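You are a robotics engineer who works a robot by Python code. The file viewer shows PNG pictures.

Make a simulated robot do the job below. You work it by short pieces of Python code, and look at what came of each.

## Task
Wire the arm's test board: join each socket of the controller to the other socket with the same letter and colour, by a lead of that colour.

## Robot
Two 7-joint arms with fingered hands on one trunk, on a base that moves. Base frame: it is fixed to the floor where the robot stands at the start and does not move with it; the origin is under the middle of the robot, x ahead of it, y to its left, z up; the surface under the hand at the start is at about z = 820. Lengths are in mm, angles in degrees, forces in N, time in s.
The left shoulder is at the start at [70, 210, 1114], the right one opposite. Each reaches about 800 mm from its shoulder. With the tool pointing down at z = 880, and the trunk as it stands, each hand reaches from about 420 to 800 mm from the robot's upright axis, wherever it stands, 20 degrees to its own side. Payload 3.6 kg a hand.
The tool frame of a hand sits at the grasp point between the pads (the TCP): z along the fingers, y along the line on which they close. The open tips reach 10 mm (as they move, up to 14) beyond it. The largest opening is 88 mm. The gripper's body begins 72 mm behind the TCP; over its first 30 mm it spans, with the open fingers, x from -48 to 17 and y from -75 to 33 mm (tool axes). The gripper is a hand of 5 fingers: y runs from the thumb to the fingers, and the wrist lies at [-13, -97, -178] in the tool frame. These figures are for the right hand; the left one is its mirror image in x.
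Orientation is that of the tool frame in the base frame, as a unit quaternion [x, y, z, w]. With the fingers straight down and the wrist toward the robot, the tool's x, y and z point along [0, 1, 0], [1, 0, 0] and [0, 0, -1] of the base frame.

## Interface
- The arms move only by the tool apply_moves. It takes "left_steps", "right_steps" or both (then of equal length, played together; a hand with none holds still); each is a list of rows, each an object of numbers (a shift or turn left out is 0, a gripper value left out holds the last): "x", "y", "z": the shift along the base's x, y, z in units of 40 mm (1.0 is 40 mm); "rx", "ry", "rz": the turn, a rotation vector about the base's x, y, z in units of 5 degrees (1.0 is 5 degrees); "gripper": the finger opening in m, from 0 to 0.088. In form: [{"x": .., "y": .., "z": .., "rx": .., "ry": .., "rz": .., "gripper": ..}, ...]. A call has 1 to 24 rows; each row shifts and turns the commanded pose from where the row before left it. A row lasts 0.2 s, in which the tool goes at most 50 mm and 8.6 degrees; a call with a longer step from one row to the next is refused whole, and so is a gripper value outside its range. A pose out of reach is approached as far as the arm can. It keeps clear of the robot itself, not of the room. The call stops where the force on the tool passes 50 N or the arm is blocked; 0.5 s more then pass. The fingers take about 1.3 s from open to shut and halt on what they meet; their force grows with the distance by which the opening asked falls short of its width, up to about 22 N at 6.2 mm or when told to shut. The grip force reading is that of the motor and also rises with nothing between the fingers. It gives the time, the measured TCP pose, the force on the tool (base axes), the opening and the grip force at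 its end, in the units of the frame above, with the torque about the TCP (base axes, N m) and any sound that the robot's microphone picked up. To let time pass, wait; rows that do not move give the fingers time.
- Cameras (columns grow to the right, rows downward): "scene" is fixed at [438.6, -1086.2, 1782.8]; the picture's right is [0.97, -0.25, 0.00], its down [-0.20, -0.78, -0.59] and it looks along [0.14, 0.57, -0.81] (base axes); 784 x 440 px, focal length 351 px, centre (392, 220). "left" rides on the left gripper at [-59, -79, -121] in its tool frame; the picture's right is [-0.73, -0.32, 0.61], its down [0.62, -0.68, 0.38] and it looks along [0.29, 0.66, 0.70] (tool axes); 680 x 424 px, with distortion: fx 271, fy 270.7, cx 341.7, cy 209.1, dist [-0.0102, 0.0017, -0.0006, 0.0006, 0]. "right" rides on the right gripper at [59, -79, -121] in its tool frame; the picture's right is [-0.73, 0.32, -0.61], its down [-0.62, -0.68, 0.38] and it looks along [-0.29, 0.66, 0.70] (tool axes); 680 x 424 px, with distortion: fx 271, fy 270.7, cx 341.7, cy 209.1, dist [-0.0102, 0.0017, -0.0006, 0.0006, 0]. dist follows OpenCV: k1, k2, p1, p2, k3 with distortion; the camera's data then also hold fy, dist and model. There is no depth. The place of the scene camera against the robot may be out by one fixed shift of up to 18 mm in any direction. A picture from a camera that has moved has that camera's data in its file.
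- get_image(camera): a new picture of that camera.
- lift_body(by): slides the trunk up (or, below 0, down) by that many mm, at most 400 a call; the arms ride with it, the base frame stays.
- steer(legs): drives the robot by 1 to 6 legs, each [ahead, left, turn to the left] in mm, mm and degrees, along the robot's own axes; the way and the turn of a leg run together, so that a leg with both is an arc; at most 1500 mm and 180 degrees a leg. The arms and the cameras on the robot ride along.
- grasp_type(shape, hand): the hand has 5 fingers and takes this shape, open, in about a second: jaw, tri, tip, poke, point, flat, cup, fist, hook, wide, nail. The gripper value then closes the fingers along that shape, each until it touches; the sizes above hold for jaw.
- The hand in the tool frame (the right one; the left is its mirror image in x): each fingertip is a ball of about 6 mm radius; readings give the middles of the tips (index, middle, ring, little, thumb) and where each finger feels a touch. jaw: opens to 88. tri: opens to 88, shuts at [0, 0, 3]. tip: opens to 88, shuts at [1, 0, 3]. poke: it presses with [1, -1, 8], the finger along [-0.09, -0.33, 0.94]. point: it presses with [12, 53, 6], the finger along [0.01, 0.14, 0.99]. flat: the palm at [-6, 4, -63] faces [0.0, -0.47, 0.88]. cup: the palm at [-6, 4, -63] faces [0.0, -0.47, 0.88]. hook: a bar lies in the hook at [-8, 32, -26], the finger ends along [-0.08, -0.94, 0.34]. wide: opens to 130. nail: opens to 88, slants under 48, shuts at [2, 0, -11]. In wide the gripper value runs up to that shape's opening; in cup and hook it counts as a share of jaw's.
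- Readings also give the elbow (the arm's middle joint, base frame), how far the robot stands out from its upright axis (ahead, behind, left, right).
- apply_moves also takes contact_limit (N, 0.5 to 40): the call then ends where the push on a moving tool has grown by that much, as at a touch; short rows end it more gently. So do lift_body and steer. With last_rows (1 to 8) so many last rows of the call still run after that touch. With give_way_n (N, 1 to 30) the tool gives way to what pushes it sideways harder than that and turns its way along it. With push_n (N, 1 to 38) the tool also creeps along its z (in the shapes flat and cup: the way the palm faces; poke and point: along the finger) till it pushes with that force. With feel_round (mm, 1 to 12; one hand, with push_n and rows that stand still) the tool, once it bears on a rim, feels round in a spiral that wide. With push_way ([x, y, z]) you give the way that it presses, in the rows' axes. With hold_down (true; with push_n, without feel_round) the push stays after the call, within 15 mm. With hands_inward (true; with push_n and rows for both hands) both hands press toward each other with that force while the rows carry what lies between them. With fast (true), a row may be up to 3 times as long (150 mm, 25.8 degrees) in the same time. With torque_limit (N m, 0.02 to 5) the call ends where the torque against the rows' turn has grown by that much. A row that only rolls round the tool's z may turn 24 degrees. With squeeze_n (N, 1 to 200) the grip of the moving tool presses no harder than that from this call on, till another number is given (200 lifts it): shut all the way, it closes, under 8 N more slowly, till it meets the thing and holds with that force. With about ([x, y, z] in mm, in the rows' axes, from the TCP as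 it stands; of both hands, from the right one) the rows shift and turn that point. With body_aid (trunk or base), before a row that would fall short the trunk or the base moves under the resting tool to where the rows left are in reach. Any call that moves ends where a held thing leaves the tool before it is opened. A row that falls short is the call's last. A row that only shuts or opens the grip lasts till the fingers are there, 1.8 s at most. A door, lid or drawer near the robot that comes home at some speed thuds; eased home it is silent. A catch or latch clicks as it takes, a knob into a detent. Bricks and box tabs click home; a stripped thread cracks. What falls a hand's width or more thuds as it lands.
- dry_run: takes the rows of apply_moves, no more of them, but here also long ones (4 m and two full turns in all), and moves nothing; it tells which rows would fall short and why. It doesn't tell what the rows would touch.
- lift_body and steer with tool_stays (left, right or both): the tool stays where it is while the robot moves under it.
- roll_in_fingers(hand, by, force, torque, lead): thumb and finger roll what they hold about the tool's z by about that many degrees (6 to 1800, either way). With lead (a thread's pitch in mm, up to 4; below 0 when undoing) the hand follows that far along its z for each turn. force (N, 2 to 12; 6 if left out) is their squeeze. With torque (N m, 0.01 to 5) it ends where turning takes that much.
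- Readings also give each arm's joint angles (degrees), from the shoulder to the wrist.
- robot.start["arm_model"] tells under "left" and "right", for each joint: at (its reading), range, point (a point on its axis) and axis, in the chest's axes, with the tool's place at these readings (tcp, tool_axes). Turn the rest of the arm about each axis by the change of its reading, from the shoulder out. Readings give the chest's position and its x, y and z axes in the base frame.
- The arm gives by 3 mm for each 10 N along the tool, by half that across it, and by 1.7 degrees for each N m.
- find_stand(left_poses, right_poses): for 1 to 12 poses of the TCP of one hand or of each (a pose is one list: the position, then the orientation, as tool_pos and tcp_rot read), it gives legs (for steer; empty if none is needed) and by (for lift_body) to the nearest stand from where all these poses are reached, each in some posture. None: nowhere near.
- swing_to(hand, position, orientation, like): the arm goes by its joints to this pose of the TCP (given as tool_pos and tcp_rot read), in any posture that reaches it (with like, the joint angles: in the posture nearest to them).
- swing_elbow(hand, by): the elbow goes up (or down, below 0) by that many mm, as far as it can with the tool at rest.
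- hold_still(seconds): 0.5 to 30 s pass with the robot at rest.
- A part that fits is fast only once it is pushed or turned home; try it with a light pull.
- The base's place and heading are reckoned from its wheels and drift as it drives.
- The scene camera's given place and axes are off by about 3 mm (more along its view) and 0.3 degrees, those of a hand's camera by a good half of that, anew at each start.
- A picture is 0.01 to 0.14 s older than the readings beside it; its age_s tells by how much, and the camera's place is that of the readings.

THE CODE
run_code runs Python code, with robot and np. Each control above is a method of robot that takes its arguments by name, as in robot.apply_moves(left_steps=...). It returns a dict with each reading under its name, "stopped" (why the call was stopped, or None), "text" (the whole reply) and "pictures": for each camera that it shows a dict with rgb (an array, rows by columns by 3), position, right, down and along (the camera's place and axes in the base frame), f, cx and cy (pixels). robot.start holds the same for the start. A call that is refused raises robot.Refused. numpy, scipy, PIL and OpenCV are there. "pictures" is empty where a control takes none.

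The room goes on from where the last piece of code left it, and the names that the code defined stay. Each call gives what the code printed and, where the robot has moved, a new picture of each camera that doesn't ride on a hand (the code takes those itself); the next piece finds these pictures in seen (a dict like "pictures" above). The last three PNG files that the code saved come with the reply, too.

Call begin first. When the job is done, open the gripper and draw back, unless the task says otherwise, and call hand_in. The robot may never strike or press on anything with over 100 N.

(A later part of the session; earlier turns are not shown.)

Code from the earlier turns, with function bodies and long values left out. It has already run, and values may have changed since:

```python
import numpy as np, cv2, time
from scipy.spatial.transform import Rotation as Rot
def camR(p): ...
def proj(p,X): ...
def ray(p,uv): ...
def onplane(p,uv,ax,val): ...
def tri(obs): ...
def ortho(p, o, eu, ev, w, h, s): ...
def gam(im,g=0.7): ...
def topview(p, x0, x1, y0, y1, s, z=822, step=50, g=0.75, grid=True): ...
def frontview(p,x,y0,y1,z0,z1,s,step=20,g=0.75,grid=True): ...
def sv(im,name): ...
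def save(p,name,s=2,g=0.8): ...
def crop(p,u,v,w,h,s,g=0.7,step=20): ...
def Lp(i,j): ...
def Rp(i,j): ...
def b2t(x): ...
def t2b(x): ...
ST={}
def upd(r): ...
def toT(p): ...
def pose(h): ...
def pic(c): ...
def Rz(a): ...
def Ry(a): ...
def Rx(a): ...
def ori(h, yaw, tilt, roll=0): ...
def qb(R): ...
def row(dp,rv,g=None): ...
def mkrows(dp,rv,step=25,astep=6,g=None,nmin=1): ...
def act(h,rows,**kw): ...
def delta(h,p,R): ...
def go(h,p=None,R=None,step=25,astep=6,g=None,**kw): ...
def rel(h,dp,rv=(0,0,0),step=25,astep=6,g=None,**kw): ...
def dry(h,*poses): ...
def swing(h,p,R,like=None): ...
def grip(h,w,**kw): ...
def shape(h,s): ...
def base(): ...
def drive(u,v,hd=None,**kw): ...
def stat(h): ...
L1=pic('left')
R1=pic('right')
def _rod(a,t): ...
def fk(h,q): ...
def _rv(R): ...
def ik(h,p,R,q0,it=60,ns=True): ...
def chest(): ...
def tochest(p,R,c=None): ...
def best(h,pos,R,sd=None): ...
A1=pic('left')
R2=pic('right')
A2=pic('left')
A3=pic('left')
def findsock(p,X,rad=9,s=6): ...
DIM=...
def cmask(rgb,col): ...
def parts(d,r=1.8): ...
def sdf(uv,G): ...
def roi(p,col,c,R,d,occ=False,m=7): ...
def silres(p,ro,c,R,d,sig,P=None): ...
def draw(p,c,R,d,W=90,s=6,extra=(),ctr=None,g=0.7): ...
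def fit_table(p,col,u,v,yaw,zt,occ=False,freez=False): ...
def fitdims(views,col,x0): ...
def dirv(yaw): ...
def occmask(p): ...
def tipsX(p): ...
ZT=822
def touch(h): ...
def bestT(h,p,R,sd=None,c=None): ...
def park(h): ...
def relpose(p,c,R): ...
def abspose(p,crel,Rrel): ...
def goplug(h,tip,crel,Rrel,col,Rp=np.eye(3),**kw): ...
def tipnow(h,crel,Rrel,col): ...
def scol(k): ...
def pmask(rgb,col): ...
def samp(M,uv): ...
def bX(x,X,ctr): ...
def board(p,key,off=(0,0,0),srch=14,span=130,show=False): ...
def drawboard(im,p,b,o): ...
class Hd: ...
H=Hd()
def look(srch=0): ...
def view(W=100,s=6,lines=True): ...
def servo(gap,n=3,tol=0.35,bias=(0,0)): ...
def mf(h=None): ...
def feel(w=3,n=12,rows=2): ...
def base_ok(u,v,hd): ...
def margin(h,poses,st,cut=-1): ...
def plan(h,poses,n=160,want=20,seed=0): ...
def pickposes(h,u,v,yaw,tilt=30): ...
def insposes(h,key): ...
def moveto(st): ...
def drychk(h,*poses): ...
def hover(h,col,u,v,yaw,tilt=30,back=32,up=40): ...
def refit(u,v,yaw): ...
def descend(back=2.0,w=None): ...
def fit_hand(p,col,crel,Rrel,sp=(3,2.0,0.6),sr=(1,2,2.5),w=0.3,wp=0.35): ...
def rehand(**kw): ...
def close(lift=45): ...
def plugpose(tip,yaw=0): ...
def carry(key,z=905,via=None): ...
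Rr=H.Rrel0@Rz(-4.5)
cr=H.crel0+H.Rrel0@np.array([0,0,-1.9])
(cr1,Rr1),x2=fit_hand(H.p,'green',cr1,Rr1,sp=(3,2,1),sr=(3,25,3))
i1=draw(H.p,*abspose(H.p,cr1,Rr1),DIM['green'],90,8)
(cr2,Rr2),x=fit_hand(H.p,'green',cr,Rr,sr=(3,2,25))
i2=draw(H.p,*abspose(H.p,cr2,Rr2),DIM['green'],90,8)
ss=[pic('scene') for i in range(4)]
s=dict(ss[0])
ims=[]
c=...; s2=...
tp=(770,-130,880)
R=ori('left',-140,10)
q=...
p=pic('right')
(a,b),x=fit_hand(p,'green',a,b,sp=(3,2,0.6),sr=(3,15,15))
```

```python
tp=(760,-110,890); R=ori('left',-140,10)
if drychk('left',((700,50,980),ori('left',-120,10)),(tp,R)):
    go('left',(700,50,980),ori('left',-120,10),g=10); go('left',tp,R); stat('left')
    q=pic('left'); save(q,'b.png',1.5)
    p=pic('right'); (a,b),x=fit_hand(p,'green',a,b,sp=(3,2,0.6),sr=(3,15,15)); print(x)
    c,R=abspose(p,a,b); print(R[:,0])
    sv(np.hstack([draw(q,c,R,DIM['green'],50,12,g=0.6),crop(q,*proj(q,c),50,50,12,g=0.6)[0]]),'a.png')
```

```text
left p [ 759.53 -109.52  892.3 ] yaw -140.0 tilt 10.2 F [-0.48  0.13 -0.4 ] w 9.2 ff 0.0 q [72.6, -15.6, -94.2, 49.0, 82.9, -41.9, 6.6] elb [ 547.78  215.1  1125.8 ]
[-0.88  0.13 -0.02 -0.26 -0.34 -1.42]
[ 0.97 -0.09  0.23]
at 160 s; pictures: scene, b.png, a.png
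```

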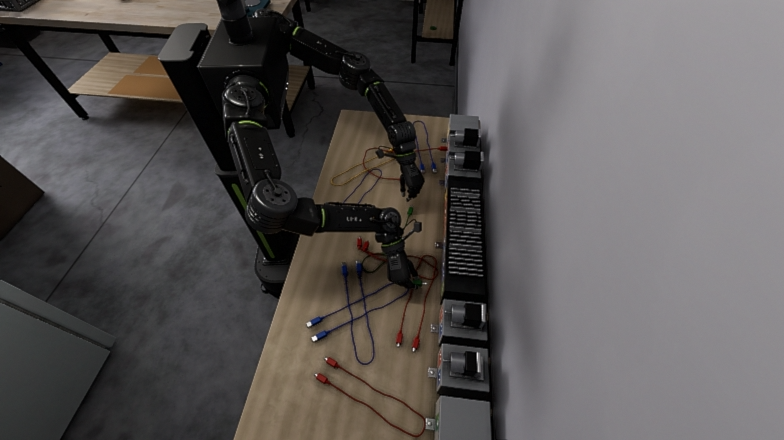

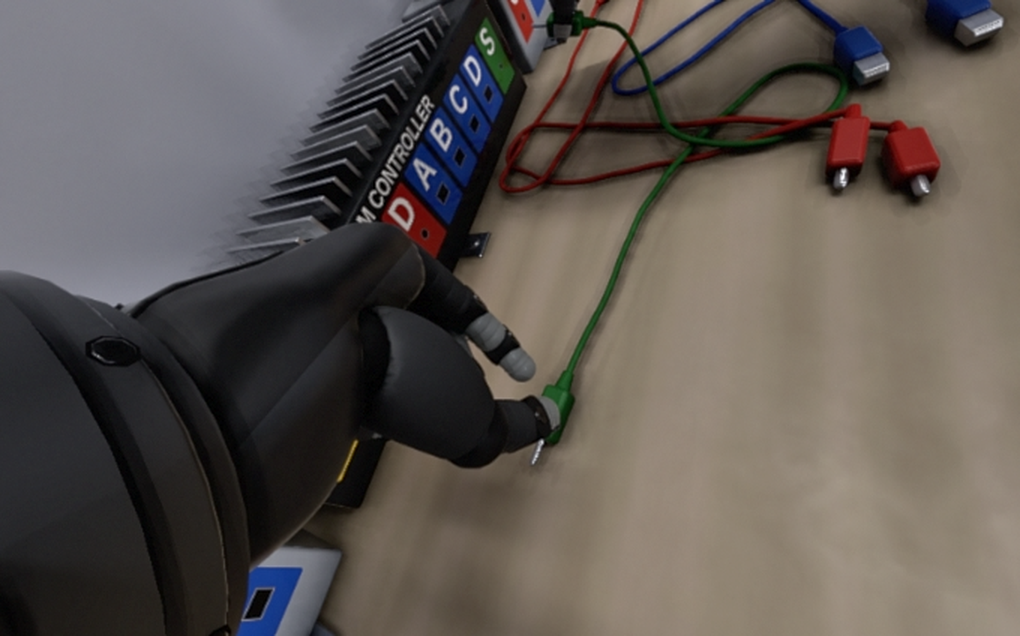

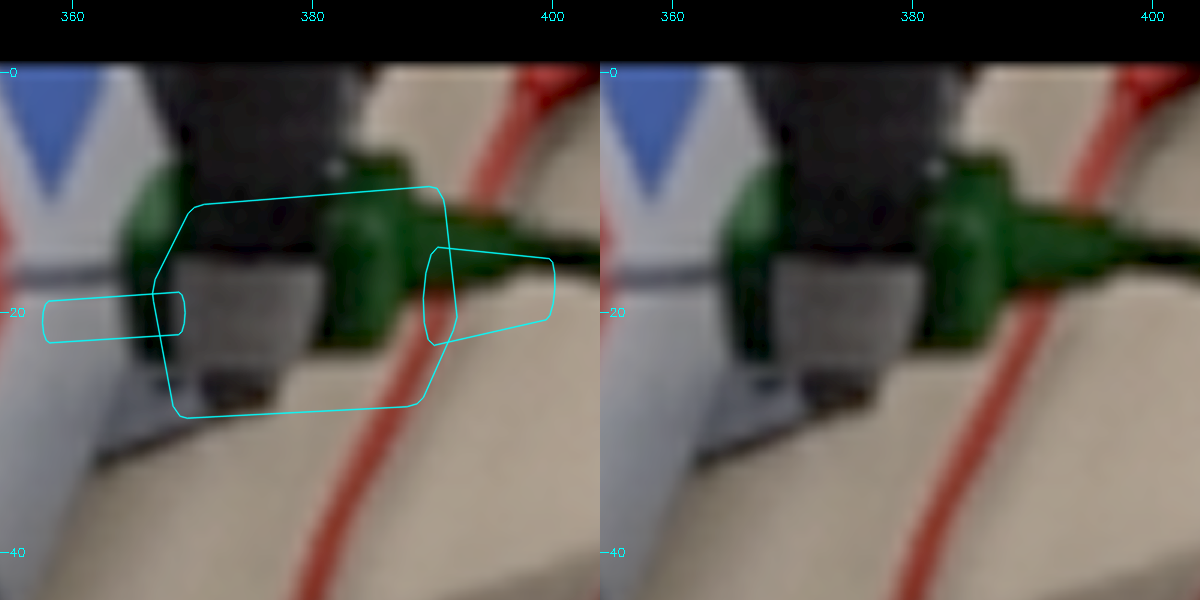

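```python
H.crel,H.Rrel=a,b
p=look(); bq=board(q,'cS',(0,0,0),10,span=250); print(bq['x'],bq['n'],bq['rms'])
c,R=abspose(p,a,b); cq=c-H.b['S']+bq['S']; iq=draw(q,cq,R,DIM['green'],50,11,g=0.6)
go('left',(700,50,980),ori('left',-120,10)); park('left')
H.off=H.b['x'][:3].copy()
tp,R=plugpose(H.b['S']+[-40,0,0]); print(drychk('right',(tp,R))); go('right',tp,R,step=8,astep=3); stat('right')
rehand(sp=(3,2,0.6),sr=(3,10,8)); look(4)
for d in[(0,1,0),(0,1,0),(0,1,0),(0,-1,0),(0,-1,0),(0,-1,0),(0,0,1),(0,0,1),(0,0,-1),(0,0,-1)]:
    e0=H.err.copy(); p0=pose('right')[0]; rel('right',d); p=pic('right'); bb=board(p,'cS',H.off,0)
    c,R=abspose(p,H.crel,H.Rrel); H.err=c+R[:,0]*(13.25+14)-bb['S']; print(d,'seen',H.err-e0,'read',pose('right')[0]-p0)
sv(np.hstack([iq,H.im3]),'a.png')
```

```text
look: tip-socket [-44.86   1.94  21.74] ang [ -1.49 -13.79  -5.4 ] S [ 894.43 -411.59  858.22] n 165 rms 0.16
[-0.68 -2.27  1.2   0.09  0.19  0.46 -0.01] 177 0.14468572986220582
  off left [ 0.19 -0.69 -3.62] [ 0.06 -0.12  0.2 ]
True
right p [ 823.56 -411.58  863.8 ] yaw 4.1 tilt 16.7 F [-0.04  0.09 -0.4 ] w 10.0 ff 10.4 q [72.4, 70.6, -100.3, 80.9, 45.4, -65.6, 132.0] elb [ 500.35 -392.6  1170.6 ]
  in-hand change [-1.84  0.24 -0.02 -0.28 -1.2   0.58] w 10.0
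  look: tip-socket [-39.3    0.4   -1.08] ang [-0.21 -1.56  0.24] S [ 891.96 -410.84  858.26] n 150 rms 0.17
(0, 1, 0) seen [-0.39  0.91 -0.47] read [-0.04  0.09  0.1 ]
(0, 1, 0) seen [-1.8   1.    1.11] read [-0.57  0.64  0.3 ]
(0, 1, 0) seen [ 0.76 -1.55 -0.28] read [0.34 0.24 0.1 ]
(0, -1, 0) seen [ 0.02  0.1  -0.13] read [-0.04  0.09  0.  ]
(0, -1, 0) seen [-1.08 -0.25  0.4 ] read [-0.62 -1.43 -0.7 ]
(0, -1, 0) seen [ 0.37 -0.02  0.86] read [-0.04 -0.98  1.4 ]
(0, 0, 1) seen [-0.1  -0.18 -0.16] read [-0.15 -0.17  0.  ]
(0, 0, 1) seen [0.59 0.74 0.28] read [0.23 1.06 0.2 ]
(0, 0, -1) seen [-0.65 -1.76 -0.06] read [-0.35  0.08 -0.5 ]
(0, 0, -1) seen [ 0.48  0.   -1.87] read [-0.28  0.43 -0.8 ]
at 179 s; pictures: scene, a.png
```

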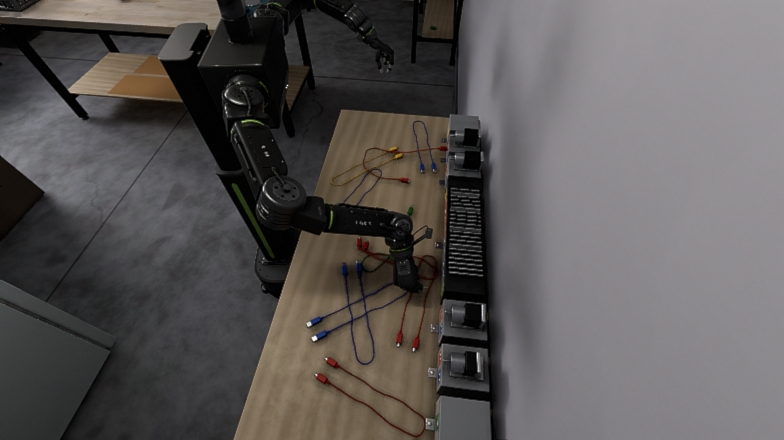

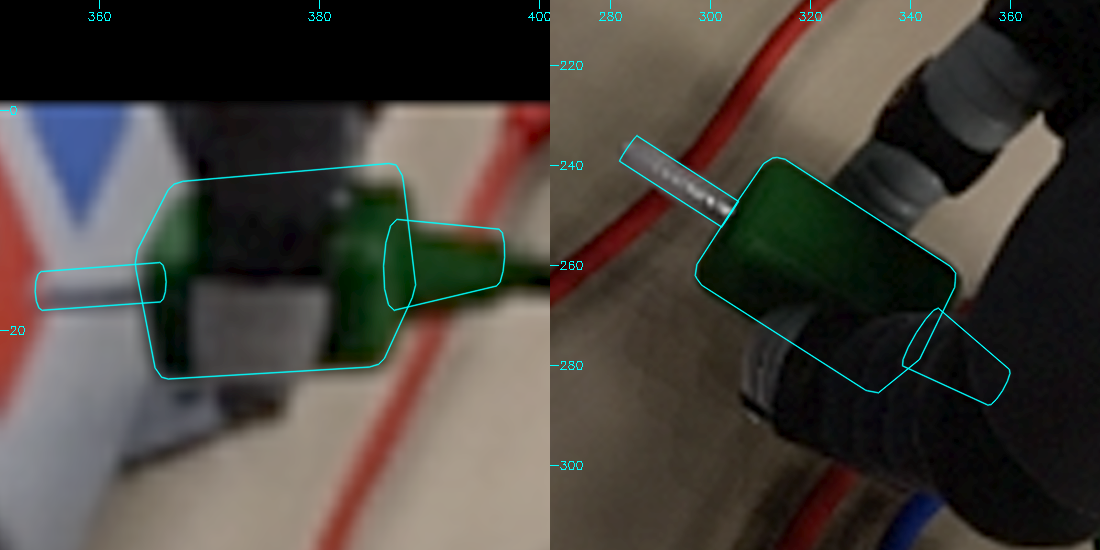

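```python
EX={}
for h,ps in(('left',[A1,A2,A3,L1,q]),('right',[R1,R2,p,H.p])):
    o=np.array([x['tR'].T@(x['position']-x['tp']) for x in ps]); Rs=Rot.from_matrix([camR(x)@x['tR'] for x in ps]); print(h,o.tolist())
    EX[h]=(np.median(o,0),Rs.mean().as_matrix())
lib10=r'''
def pic(c):
    q=toT(robot.get_image(camera=c)['pictures'][c])
    if c in('left','right'):
        q['tR']=camR(q).T@EX[c][1]; q['tp']=q['position']-q['tR']@EX[c][0]; q['tips']=np.array(ST[c+'_fingertips'])
    q['cam']=c
    return q
def Fn(): return b2t(ST[H.h+'_ft_force'])
def tipu():
    return tipnow(H.h,H.crel,H.Rrel,H.col)
def align(gap=35):
    tp,R=plugpose(H.b['S']+[-gap,0,0])
    if not drychk(H.h,(tp,R)): return False
    go(H.h,tp,R,step=8,astep=3); rehand(sp=(3,2,0.6),sr=(3,10,8)); look(3); return True
def approach():
    h=H.h; Ss=[H.b['S']]
    tp,R=plugpose(H.b['S']+[-14,0,0]); go(h,tp,R,step=6,astep=2)
    p=pic(h); b=board(p,H.key,H.off,0)
    if b['n']>50 and b['rms']<0.25 and np.linalg.norm(b['S']-Ss[0])<3.5: Ss.append(b['S'])
    H.S=np.mean(Ss,0); H.F0=mf()
    e=H.S-tipu(); print('  approach: S',Ss,'to go',e)
    rows=mkrows([e[0]-5,e[1],e[2]],(0,0,0),2)+mkrows([11,0,0],(0,0,0),1)
    r=upd(robot.apply_moves(**{h+'_steps':rows},contact_limit=3))
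    print('  touch',bool(r['stopped']),'tip-S',tipu()-H.S,'F',Fn()-H.F0,'ff',ST[h+'_finger_force'],r.get('heard'))
def feel(w=3,n=10,rows=2):
    t0=ST['time']
    r=upd(robot.apply_moves(**{H.h+'_steps':[row([0,0,0],[0,0,0])]*rows},push_n=n,feel_round=w,push_way=[float(t) for t in t2b([1,0,0])]))
    went=[b2t(v) for k,v in r.items() if 'went since' in k]
    print('  feel: %.1fs'%(ST['time']-t0),r['stopped'],'went',went,'tip-S',tipu()-H.S,'F',Fn()-H.F0,'ff',ST[H.h+'_finger_force'],r.get('heard'))
    H.snap=r.get('heard'); return r
def shot(W=80,s=6): 
    p=pic(H.h); c,R=abspose(p,H.crel,H.Rrel); uv=proj(p,c+R[:,0]*8); return crop(p,uv[0],uv[1],W,W,s,g=0.5)[0]
def pushin(Fmax=22,n=14):
    for i in range(n):
        F=Fn()-H.F0; lat=np.clip(np.where(np.abs(F[1:])>2,F[1:]*0.12,0),-0.6,0.6)
        r=upd(robot.apply_moves(**{H.h+'_steps':[row([1.5,lat[0],lat[1]],[0,0,0])]})); F=Fn()-H.F0
        print('   push tip-S',tipu()-H.S,'F',F,r.get('heard') or '')
        if r.get('heard'): H.snap=r.get('heard')
        if -F[0]>Fmax or(H.snap and -F[0]>13): break
    return H.snap
def release(w=None,out=True):
    h=H.h
    for i in range(10):
        F=Fn()-H.F0
        if F[0]>-2.5: break
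        rel(h,np.clip(F*[0.25,0.15,0.15],-3,3)); 
    print('  eased F',Fn()-H.F0,'tip-S',tipu()-H.S)
    grip(h,w or DIM[H.col]['W']+10)
    if not out: return
    rel(h,(-6,0,24),step=6,contact_limit=5); p0,R0=pose(h)
    go(h,[min(p0[0],H.S[0]-75),p0[1],H.S[2]+45],ori(h,0,30),step=12)
    p=pic(h); H.p=p; b=board(p,H.key,H.off,5); d=DIM[H.col]
    H.im4=draw(p,b['S']-[d['L']/2,0,0],np.eye(3),d,100,6)
'''
open('lib10.py','w').write(lib10); exec(lib10)
align(35); i0=H.im3
approach(); i1=shot(); feel(3,10); i2=shot(); sv(np.hstack([i1,i2]),'a.png'); sv(i0,'b.png')
```

```text
left [[-60.257887229694695, -77.25732468849685, -122.48147945134228], [-58.958101512591554, -77.62263988723053, -121.18088975976487], [-58.820262712186405, -77.54122229754181, -121.52997794401415], [-59.26915827312241, -80.76538167801581, -121.49999999999997], [-59.105314101442424, -77.51242626802996, -120.44004989625783]]
right [[60.01459205716265, -79.11037772910706, -118.70192448216802], [58.685427128642246, -79.80634384523307, -120.30689142682256], [57.75843499566123, -80.84026849063352, -120.80978510540552], [56.824713228663434, -79.40721539802698, -120.93029442290931]]
  in-hand change [ 1.    0.   -0.02 -0.32 -3.31 -4.02] w 9.6
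  look: tip-socket [-35.71  -2.79   0.48] ang [-0.69 -3.29 -4.38] S [ 894.73 -410.73  857.33] n 134 rms 0.17
  approach: S [array([ 894.73, -410.73,  857.33])] to go [13.28 -1.1  -0.58]
  touch True tip-S [ 1.9  -2.83 -0.82] F [-0.78  0.74 -0.99] ff 19.0 None
  feel: 15.6s stopped in row 2 (right hand): it sank and bears again, or is held from two sides; the commanded pose is now the measured one went [array([4.72, 0.56, 1.4 ])] tip-S [ 7.67 -0.9   0.38] F [-5.47 -0.46 -0.69] ff 22.1 None
at 205 s; pictures: scene, a.png, b.png
```

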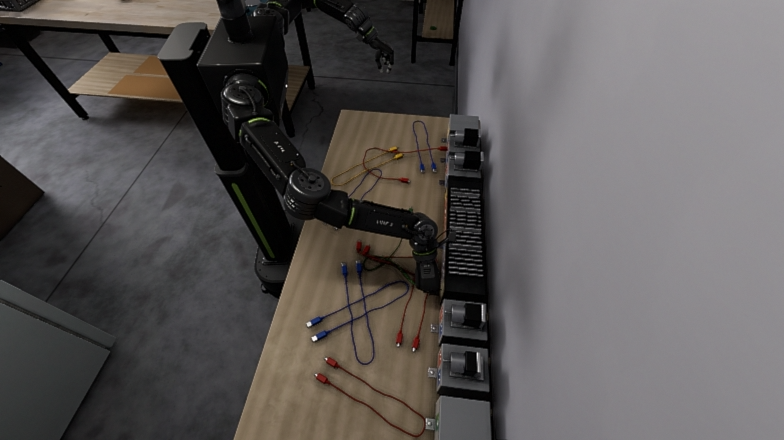

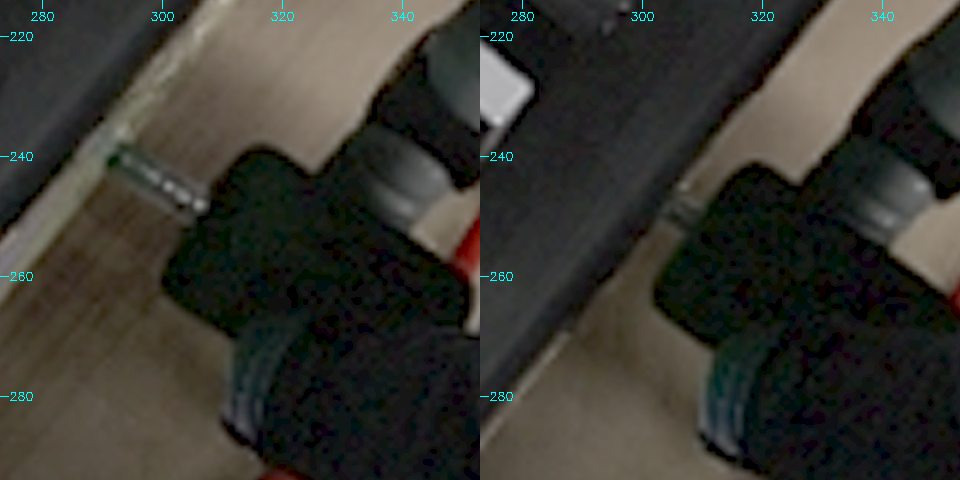

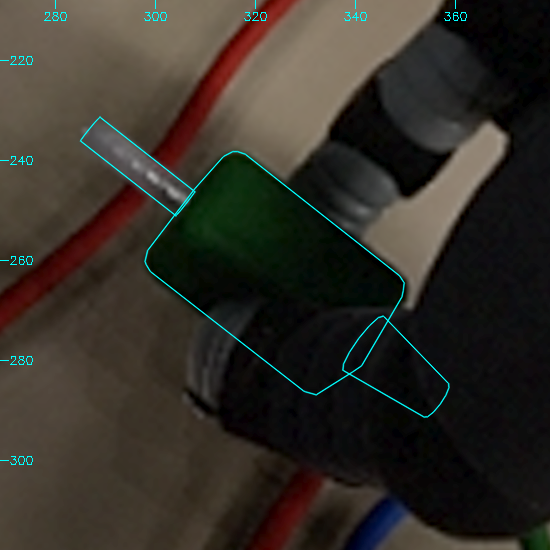

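```python
s=pushin(20,16); i1=shot()
if s:
    release(); sv(H.im4,'b.png'); save(H.p,'c.png',1.5)
sv(i1,'a.png')
```

```text
push tip-S [ 7.67 -0.96  0.37] F [-5.8   0.38 -2.49] 
   push tip-S [ 7.86 -0.89  0.37] F [-7.62  0.1  -0.99] 
   push tip-S [ 8.94 -1.27  1.11] F [-12.98   0.9   -0.09] 
   push tip-S [ 9.12 -1.2   1.21] F [-13.36   0.21  -0.79] 
   push tip-S [10.06 -2.54  1.96] F [-14.84   0.17  -1.09] 
   push tip-S [11.47 -0.92  1.26] F [-16.6    1.63  -1.39] 
   push tip-S [14.13 -2.24  0.66] F [-14.89   1.11   0.81] 
   push tip-S [14.46 -1.2   1.95] F [-17.34   1.33  -0.69] 
   push tip-S [16.04 -0.26  0.51] F [-17.59   2.52  -0.19] 
   push tip-S [17.36 -0.66  1.21] F [-18.42   0.8    0.41] 
   push tip-S [18.33 -0.99  1.6 ] F [-19.51   2.2    0.41] 
   push tip-S [19.8  -0.62  1.5 ] F [-20.62   0.37  -1.79]
at 211 s; pictures: scene, a.png
```

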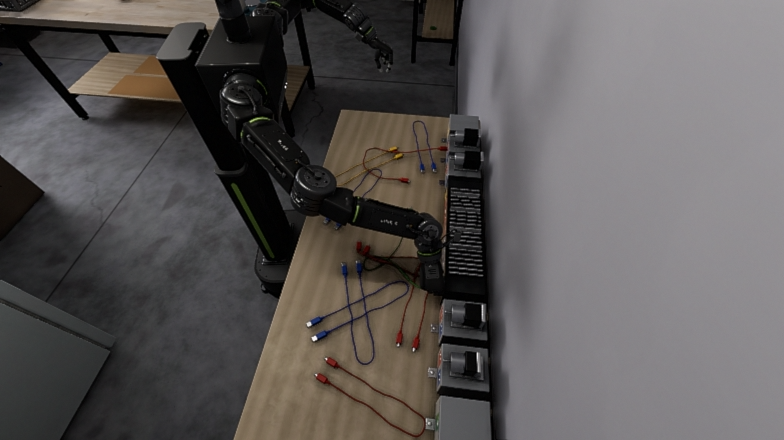

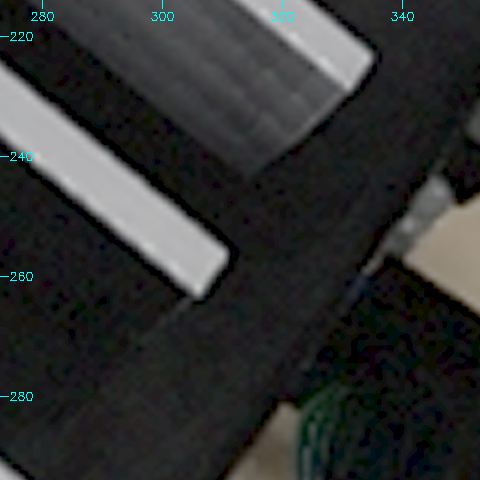

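```python
print(ST['right_touch'],ST['right_fingertips'])
release(); sv(H.im4,'b.png'); save(H.p,'c.png',1.5)
```

```text
[[0.6, 5.1, 3.0], None, None, None, [-8.3, -9.3, 1.5]] [[1.4, 8.2, 3.2], [-7.7, -1.4, -49.6], [-20.9, -2.5, -55.2], [-31.8, -4.1, -58.2], [-8.1, -12.8, 1.7]]
  eased F [-1.28 -1.82 -0.69] tip-S [16.49 -0.76  1.16]
at 219 s; pictures: scene, b.png, c.png
```

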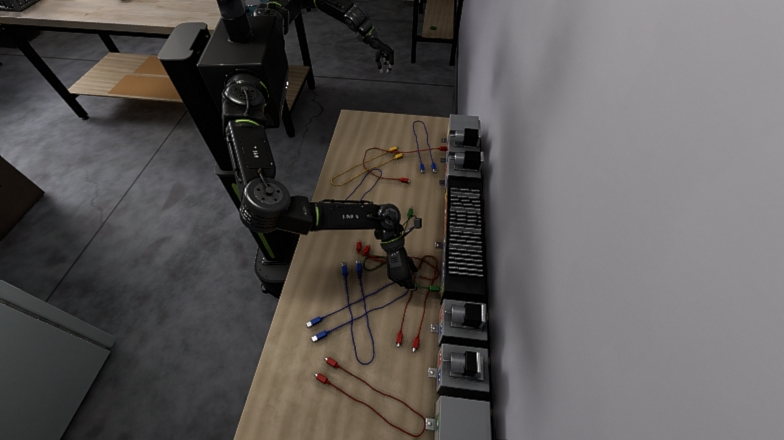

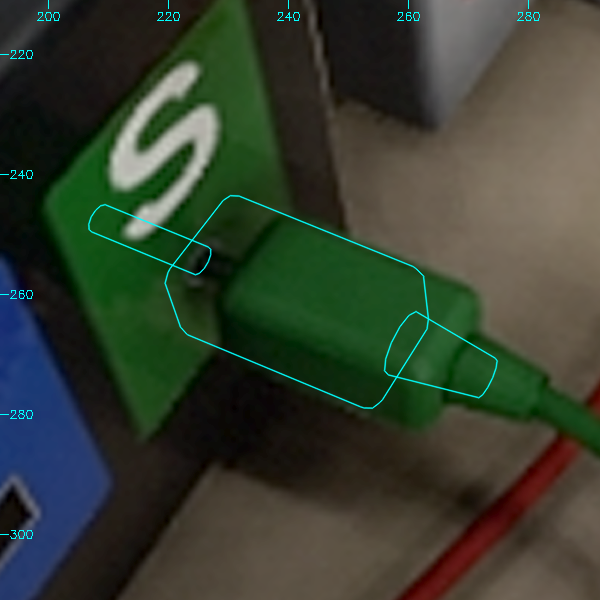

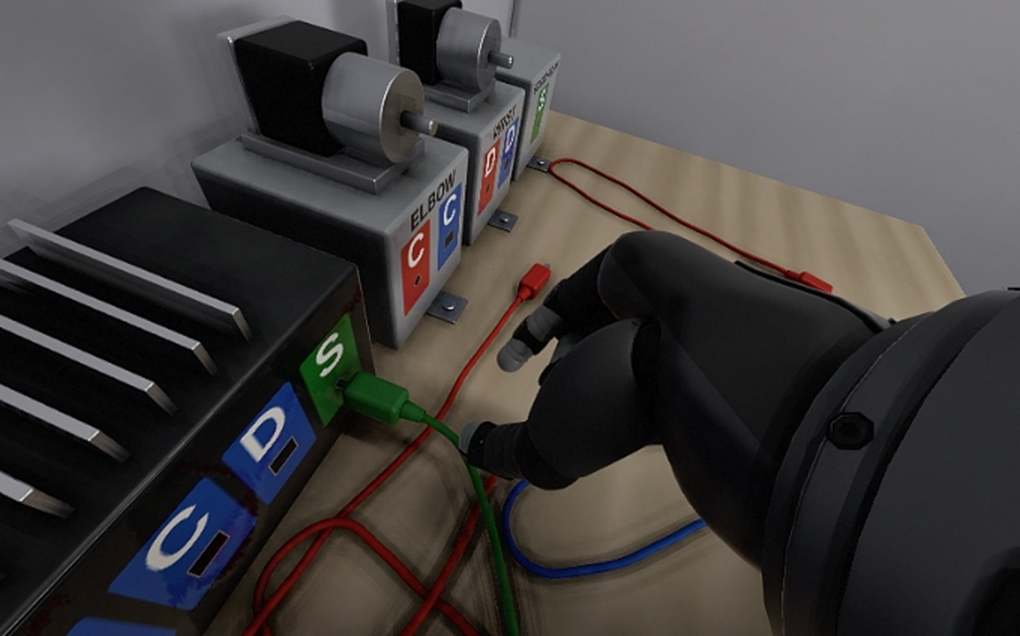

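```python
PIN={'right':np.array([0,2.0,5.0]),'left':np.array([0,0.8,3.0])}
def regrasp(gap,tilt=45,back=2,yaw=0):
    h=H.h; d=DIM[H.col]; R=ori(h,yaw,tilt)
    S=board(H.p,H.key,H.off,4)['S']; c=S-[gap+d['L']/2+back,0,0]; t=c-R@PIN[h]
    if not drychk(h,(t+[-25,0,30],R),(t,R),(t+[12,0,0],R)): return False
    go(h,t+[-25,0,30],R,g=d['W']+11,step=10,astep=4)
    p=pic(h); b=board(p,H.key,H.off,3); H.off=b['x'][:3].copy(); S=b['S']; H.S=S
    c=S-[gap+d['L']/2+back,0,0]; t=c-R@PIN[h]
    go(h,t+[-6,0,14],R,step=6,contact_limit=4); go(h,t,R,step=4,contact_limit=4)
    p=pic(h); b=board(p,H.key,H.off,0); H.p=p; H.b=b; print('  regrasp at',p['tp']+p['tR']@PIN[h]-(b['S']-[gap+d['L']/2,0,0]),'n',b['n'])
    H.crel,H.Rrel=relpose(p,b['S']-[gap+d['L']/2,0,0],np.eye(3)); H.S=b['S']; H.F0=mf(); H.snap=None
    H.im2=draw(p,*abspose(p,H.crel,H.Rrel),d,100,6,tipsX(p)); return True
if regrasp(6,45): stat('right'); sv(H.im2,'a.png')
```

```text
regrasp at [-2.48  0.68 -0.06] n 113
right p [ 868.15 -407.53  863.1 ] yaw 0.3 tilt 45.0 F [ 0.04  0.45 -0.4 ] w 27.2 ff 0.0 q [62.1, 67.4, -97.3, 79.6, 16.5, -57.8, 171.0] elb [ 503.09 -383.15 1146.5 ]
at 224 s; pictures: scene, a.png
```

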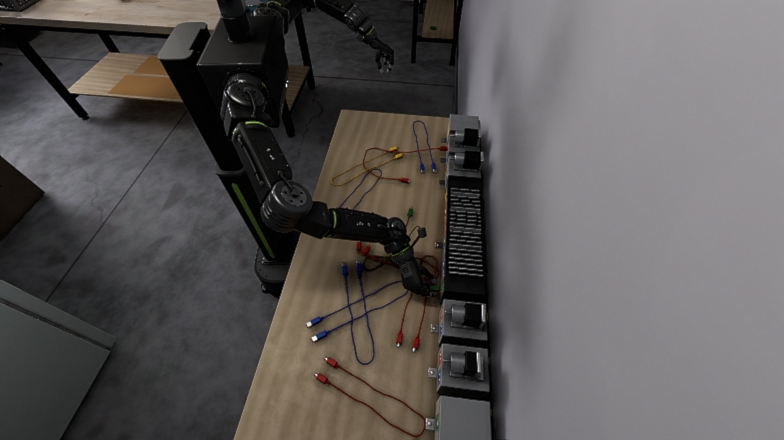

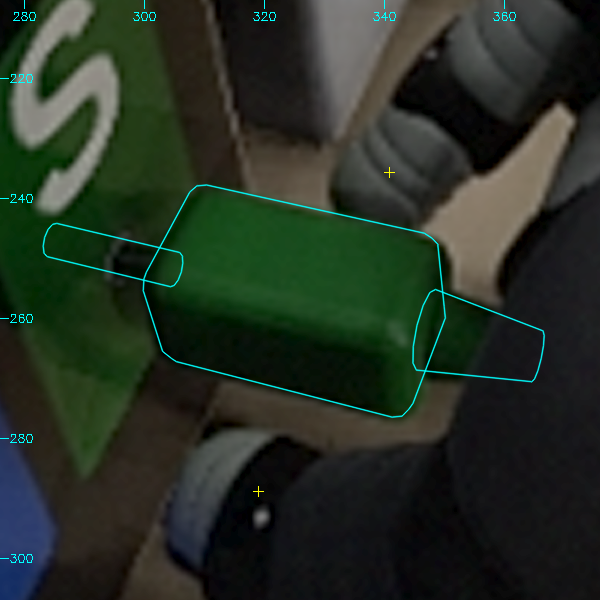

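```python
def pushin(Fmax=22,n=14,st=1.5):
    h=H.h
    for i in range(n):
        F=Fn()-H.F0; lat=np.clip(np.where(np.abs(F[1:])>1.5,F[1:]*0.15,0),-0.7,0.7)
        r=upd(robot.apply_moves(**{h+'_steps':[row([st,lat[0],lat[1]],[0,0,0])]})); F=Fn()-H.F0
        T=np.array(ST[h+'_fingertips'])[[0,4]]@pose(h)[1].T
        print('   push',np.round(tipu()-H.S,1),'F',np.round(F,1),'idx/thb u %.1f %.1f'%(T[0,0],T[1,0]),'ff',ST[h+'_finger_force'],r.get('heard') or '')
        if r.get('heard'): H.snap=r.get('heard')
        if -F[0]>Fmax or(H.snap and -F[0]>12) or abs(T[0,0]-T[1,0])>6.5: break
    return H.snap
grip('right',0); print(ST['right_touch'],ST['right_finger_force'],Fn())
s=pushin(24,16); sv(shot(),'a.png')
```

```text
[[1.2, 10.0, 3.1], None, None, None, [0.5, -6.0, 1.7]] 21.9 [ 0.54 -0.    0.1 ]
   push [ 7.3 -0.3  2.5] F [-1.5 -0.1  0.4] idx/thb u 2.3 1.0 ff 21.8 
   push [ 8.4 -0.1  1.9] F [-4.  -0.1  0.8] idx/thb u 2.3 1.0 ff 21.9 
   push [ 9.7 -1.3  1.9] F [-5.7 -0.3 -0.4] idx/thb u 2.3 0.7 ff 22.1 
   push [ 9.3 -2.7  2.6] F [-7.4 -0.6 -0.1] idx/thb u 2.2 -1.1 ff 21.8 
   push [10.2 -3.1  1.5] F [-11.4  -1.2   0.6] idx/thb u 2.2 -1.0 ff 21.9 
   push [10.6 -2.6  1.5] F [-13.9  -0.1  -0.6] idx/thb u 2.2 -1.0 ff 22.1 
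   push [15.9 -1.5  1.8] F [-8.7 -1.6 -0.6] idx/thb u 2.2 0.7 ff 22.5 snap
   push [15.9 -1.4  1.4] F [-9.8 -0.2  0.4] idx/thb u 2.2 0.8 ff 22.4 
   push [16.5 -1.8  1.7] F [-14.7   1.5   0.2] idx/thb u 2.3 0.9 ff 21.9
at 230 s; pictures: scene, a.png
```

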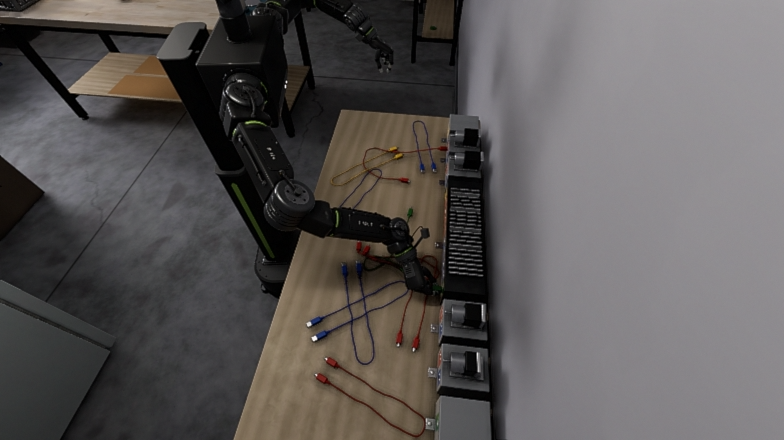

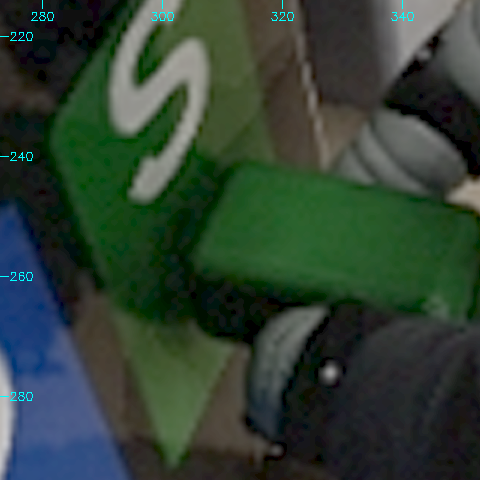

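```python
DIM['green'].update(L=27.3); DIM['red'].update(L=27.3,W=13.8,H=13.8)
release(); sv(H.im4,'a.png')
go('right',(760,-230,950),ori('right',70,20)); p=pic('right')
sv(topview(p,520,910,-480,120,2.3,z=824),'b.png')
```

```text
eased F [-2.21  0.23 -0.25] tip-S [14.23 -1.81  2.42]
at 240 s; pictures: scene, a.png, b.png
```

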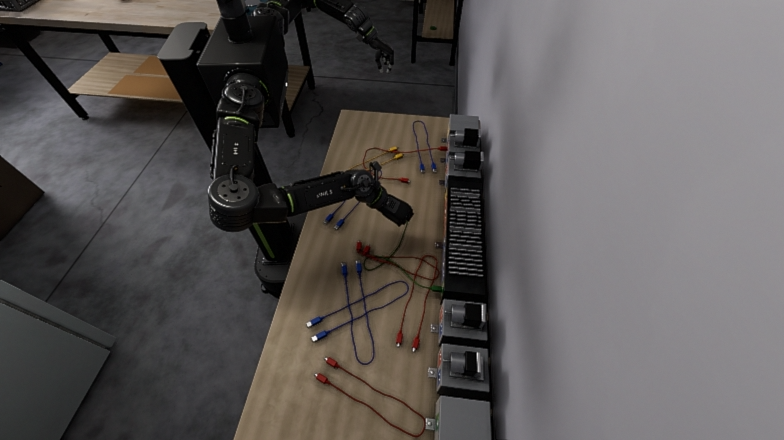

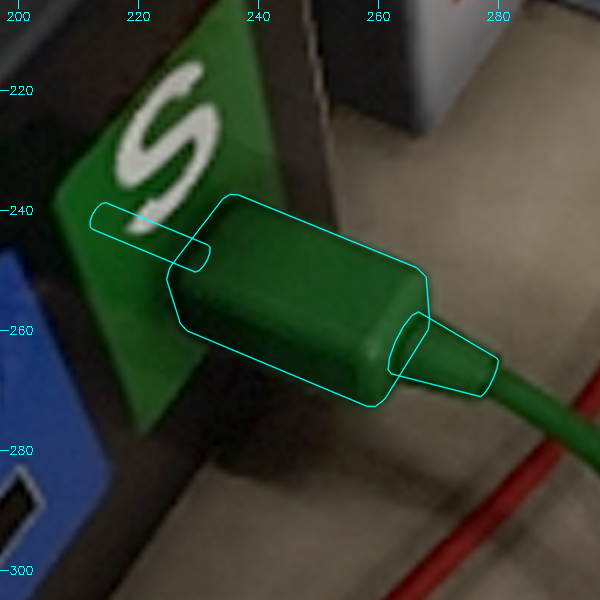

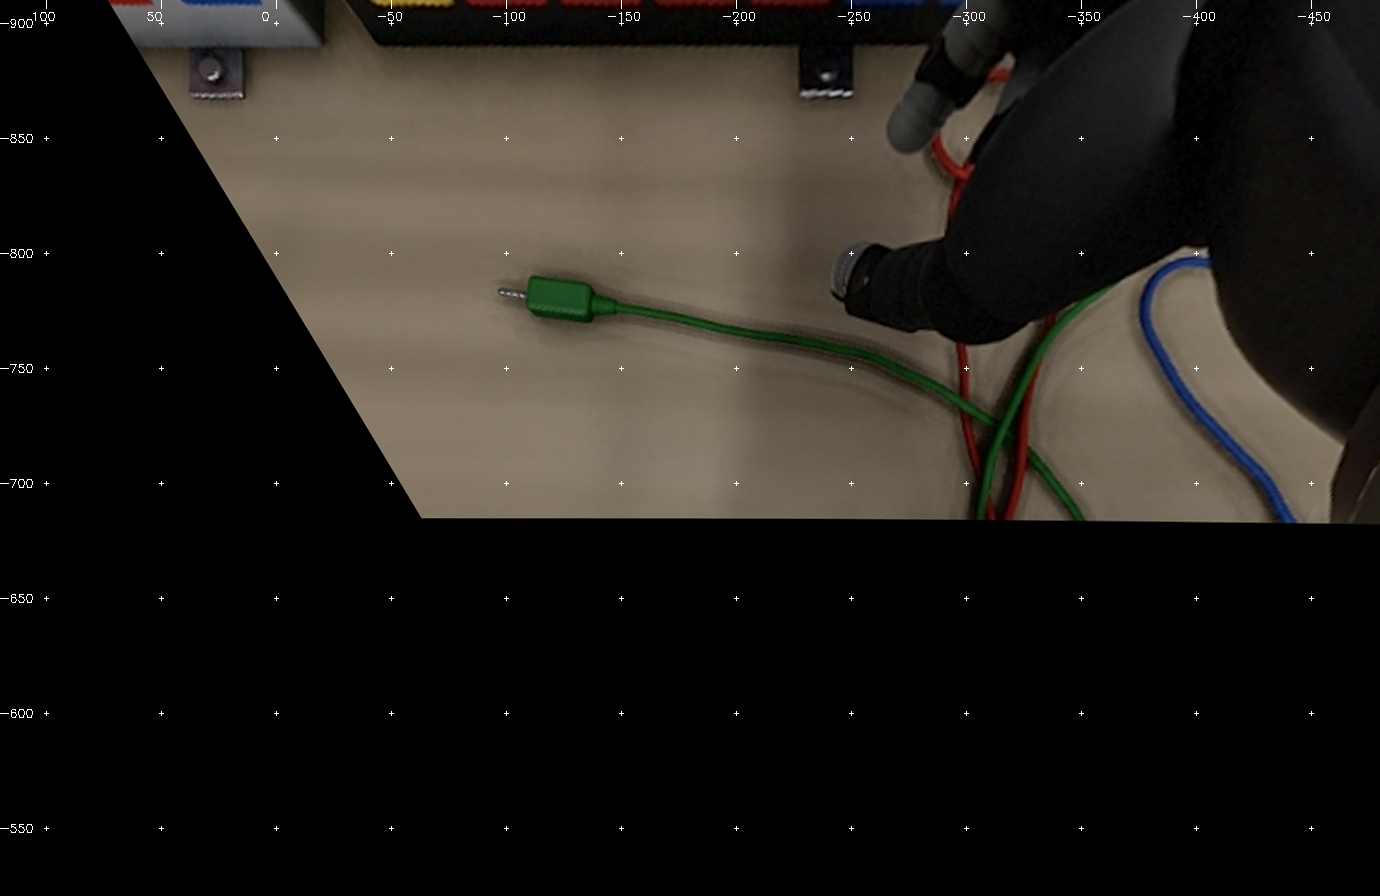

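```python
go('right',(720,-420,930),ori('right',85,30)); p=pic('right')
save(p,'a.png'); sv(topview(p,560,900,-480,-180,3.2,z=826,g=0.65),'b.png')
```

```text
at 242 s; pictures: scene, a.png, b.png
```

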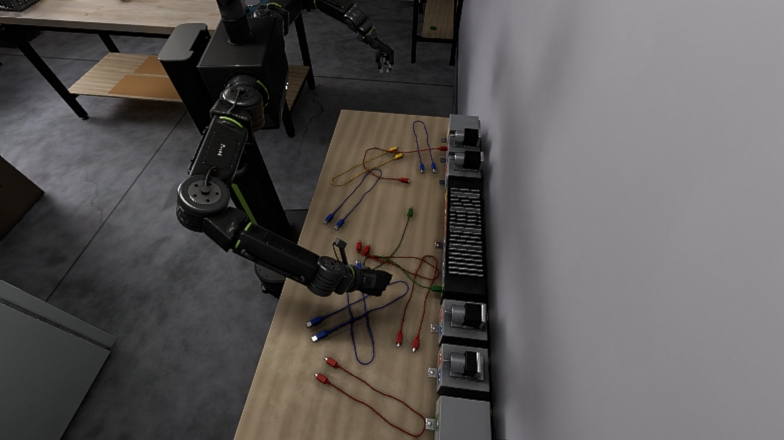

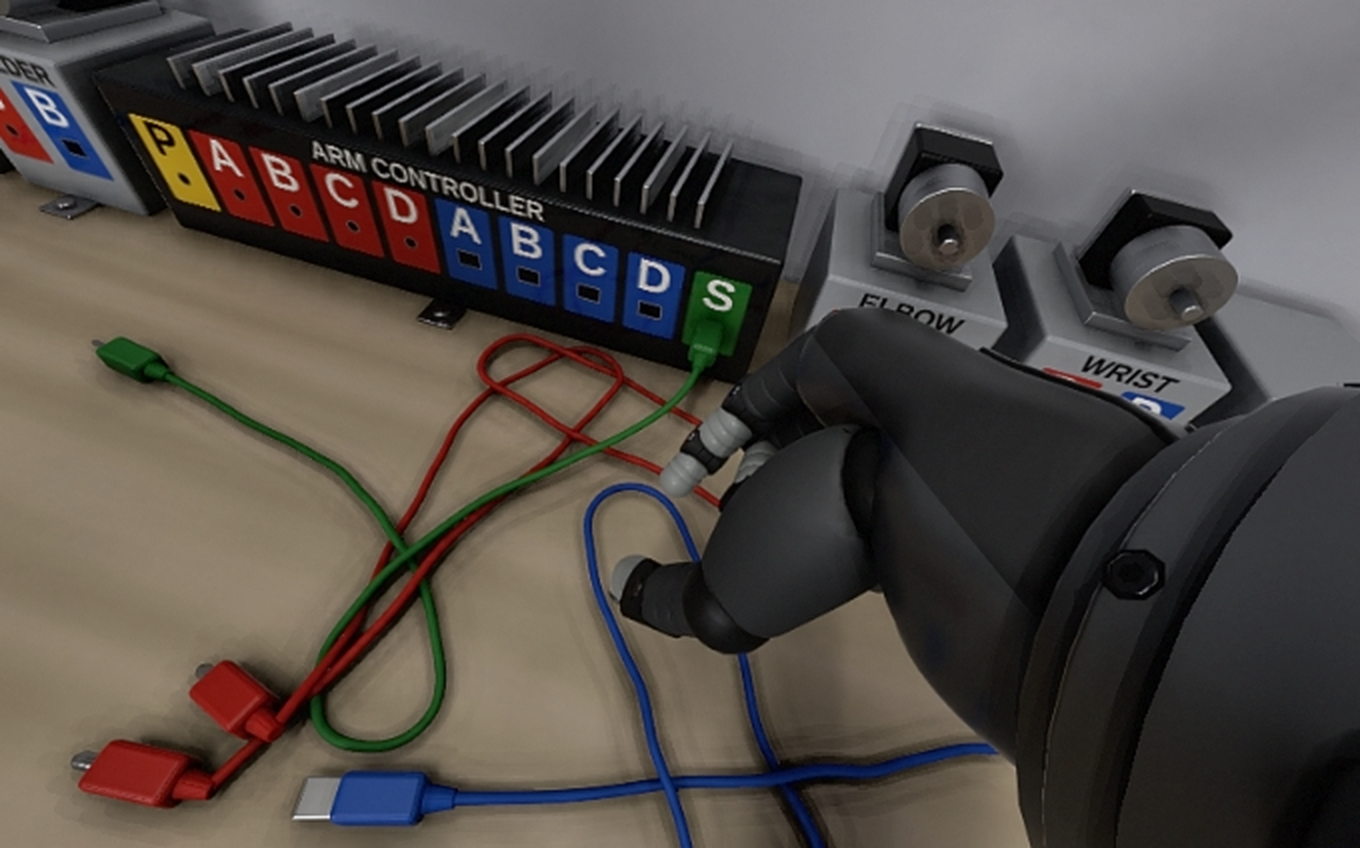

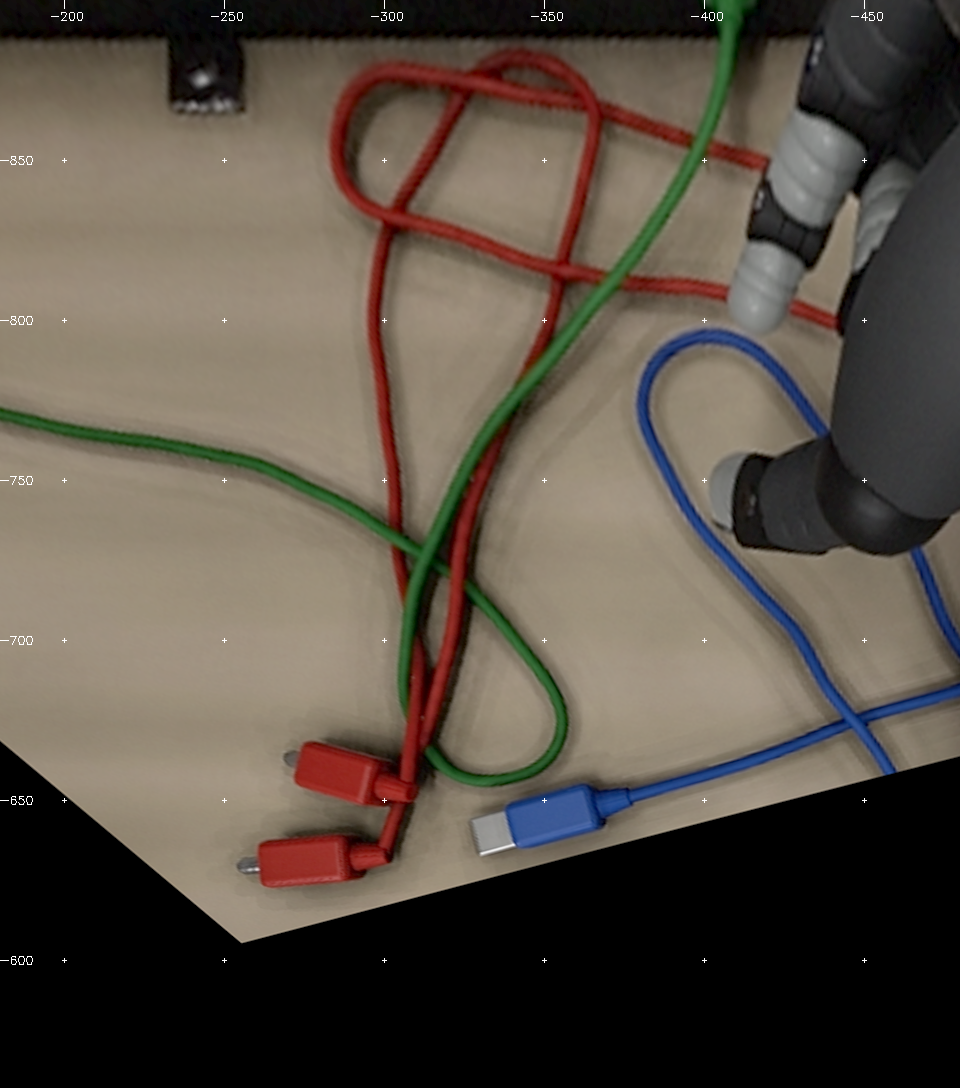

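```python
lib11=r'''
def place(u,v,yaw,tilt=None,z=885,via=None,lift=40):
    h=H.h; d=DIM[H.col]; p0,R0=pose(h); f=d['L']/2+d['pl']
    end=np.array([u,v,0])+f*dirv(yaw)
    way=[(np.r_[p0[:2],max(z,p0[2])],R0)]+[plugpose(t,y) for t,y in(via or [])]+[plugpose(end+[0,0,z],yaw),plugpose(end+[0,0,ZT+24],yaw)]
    if not drychk(h,*way): return False
    for w in way:
        r=go(h,*w,step=15,astep=5,contact_limit=6)
        if r['stopped']: stat(h); return False
    r=upd(robot.apply_moves(**{h+'_steps':mkrows((0,0,-26),(0,0,0),2)},contact_limit=3)); print('  set down',bool(r['stopped']),pose(h)[0])
    grip(h,d['W']+10); rel(h,(0,0,lift),step=10); return True
'''
open('lib11.py','w').write(lib11); exec(lib11)
H.h='right';H.col='green';H.key='cS'
go('right',(810,-410,915),ori('right',0,35)); H.p=pic('right')
if regrasp(0,40):
    grip('right',0); print(ST['right_touch'],ST['right_finger_force'])
    for i in range(16):
        r=upd(robot.apply_moves(right_steps=[row([-1.5,0,0],[0,0,0])])); F=Fn()-H.F0; print(np.round(tipu()-H.S,1),np.round(F,1),ST['right_finger_force'],r.get('heard'))
        if F[0]>22 or (tipu()-H.S)[0]<-3: break
    sv(np.hstack([H.im2[:480,:480],shot()]),'a.png')
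```

```text
regrasp at [-3.18 -0.99 -0.04] n 92
[[1.1, 7.1, 3.8], None, None, None, [-0.6, -8.3, 1.8]] 22.3
[14.1  0.8 -0.6] [1.5 1.1 0. ] 22.1 None
[13.7  1.  -0.8] [3.7 0.5 0.5] 21.9 None
[14.2  1.8 -2. ] [6.2 1.5 0.4] 21.9 None
[13.5  1.1 -0.2] [9.1 2.1 0.3] 21.7 None
[12.7  2.   0. ] [ 9.7 -0.1  1. ] 21.4 None
[10.5  1.9 -0.7] [ 9.4  1.4 -0.4] 21.9 None
[4.5 1.1 0.3] [ 0.8 -0.7 -0.3] 22.1 pop
[ 3.3  2.4 -0.9] [ 0.3 -1.3 -0.9] 21.5 None
[ 2.6  2.5 -0. ] [-0.3  1.  -0.3] 21.7 None
[0.6 1.  1.1] [-0.1  0.4  0.2] 21.1 None
[-0.  -0.5  0.4] [-0.1  0.1 -0.1] 22.3 None
[-1.   0.3  0.9] [-0.   0.5  0.1] 22.3 None
[-3.8  0.6  0.7] [0.4 0.2 0.3] 22.0 None
at 261 s; pictures: scene, a.png
```

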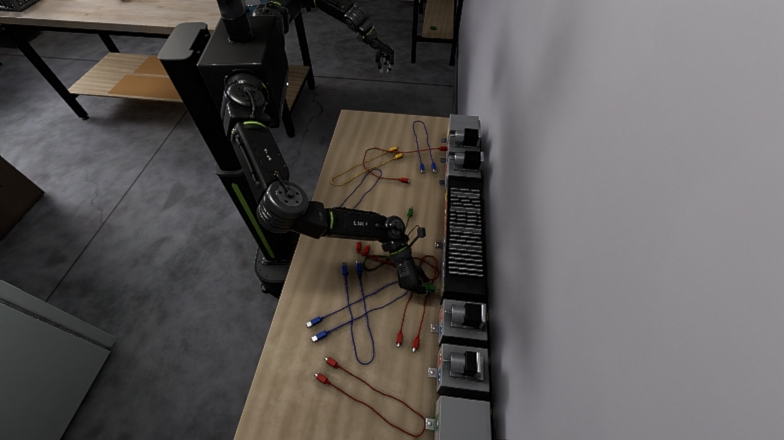

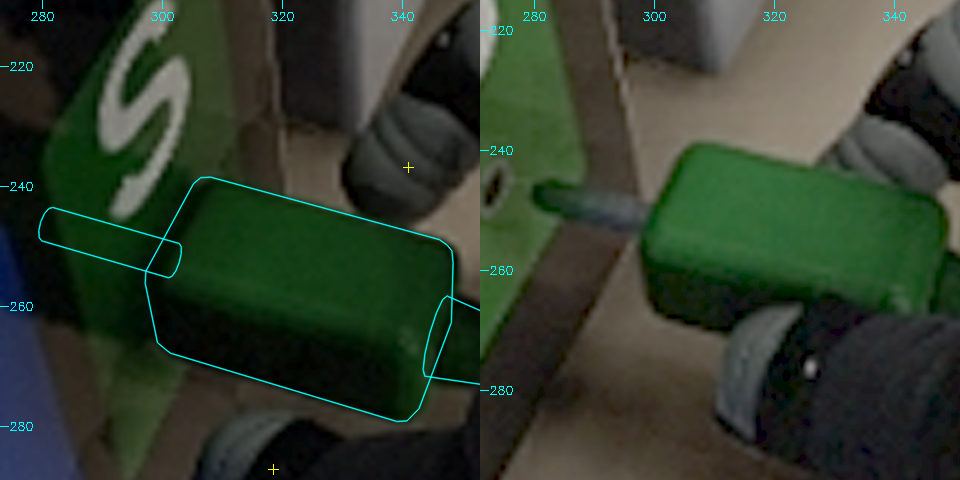

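```python
rel('right',(-25,0,8),step=8); rehand(sp=(3,2,1),sr=(3,8,8)); 
ok=place(695,-85,82,via=[((840,-330,895),20),((800,-170,895),55)],z=890); print(ok,ST['right_finger_force'])
go('right',(700,-400,940),ori('right',85,30)); p=pic('right')
sv(topview(p,560,900,-480,-30,2.6,z=826,g=0.65),'b.png')
```

```text
in-hand change [ 0.06 -0.62  0.13  0.04  1.09  1.8 ] w 9.6
  set down True [690.37 -91.73 830.2 ]
True 0.0
at 291 s; pictures: scene, b.png
```

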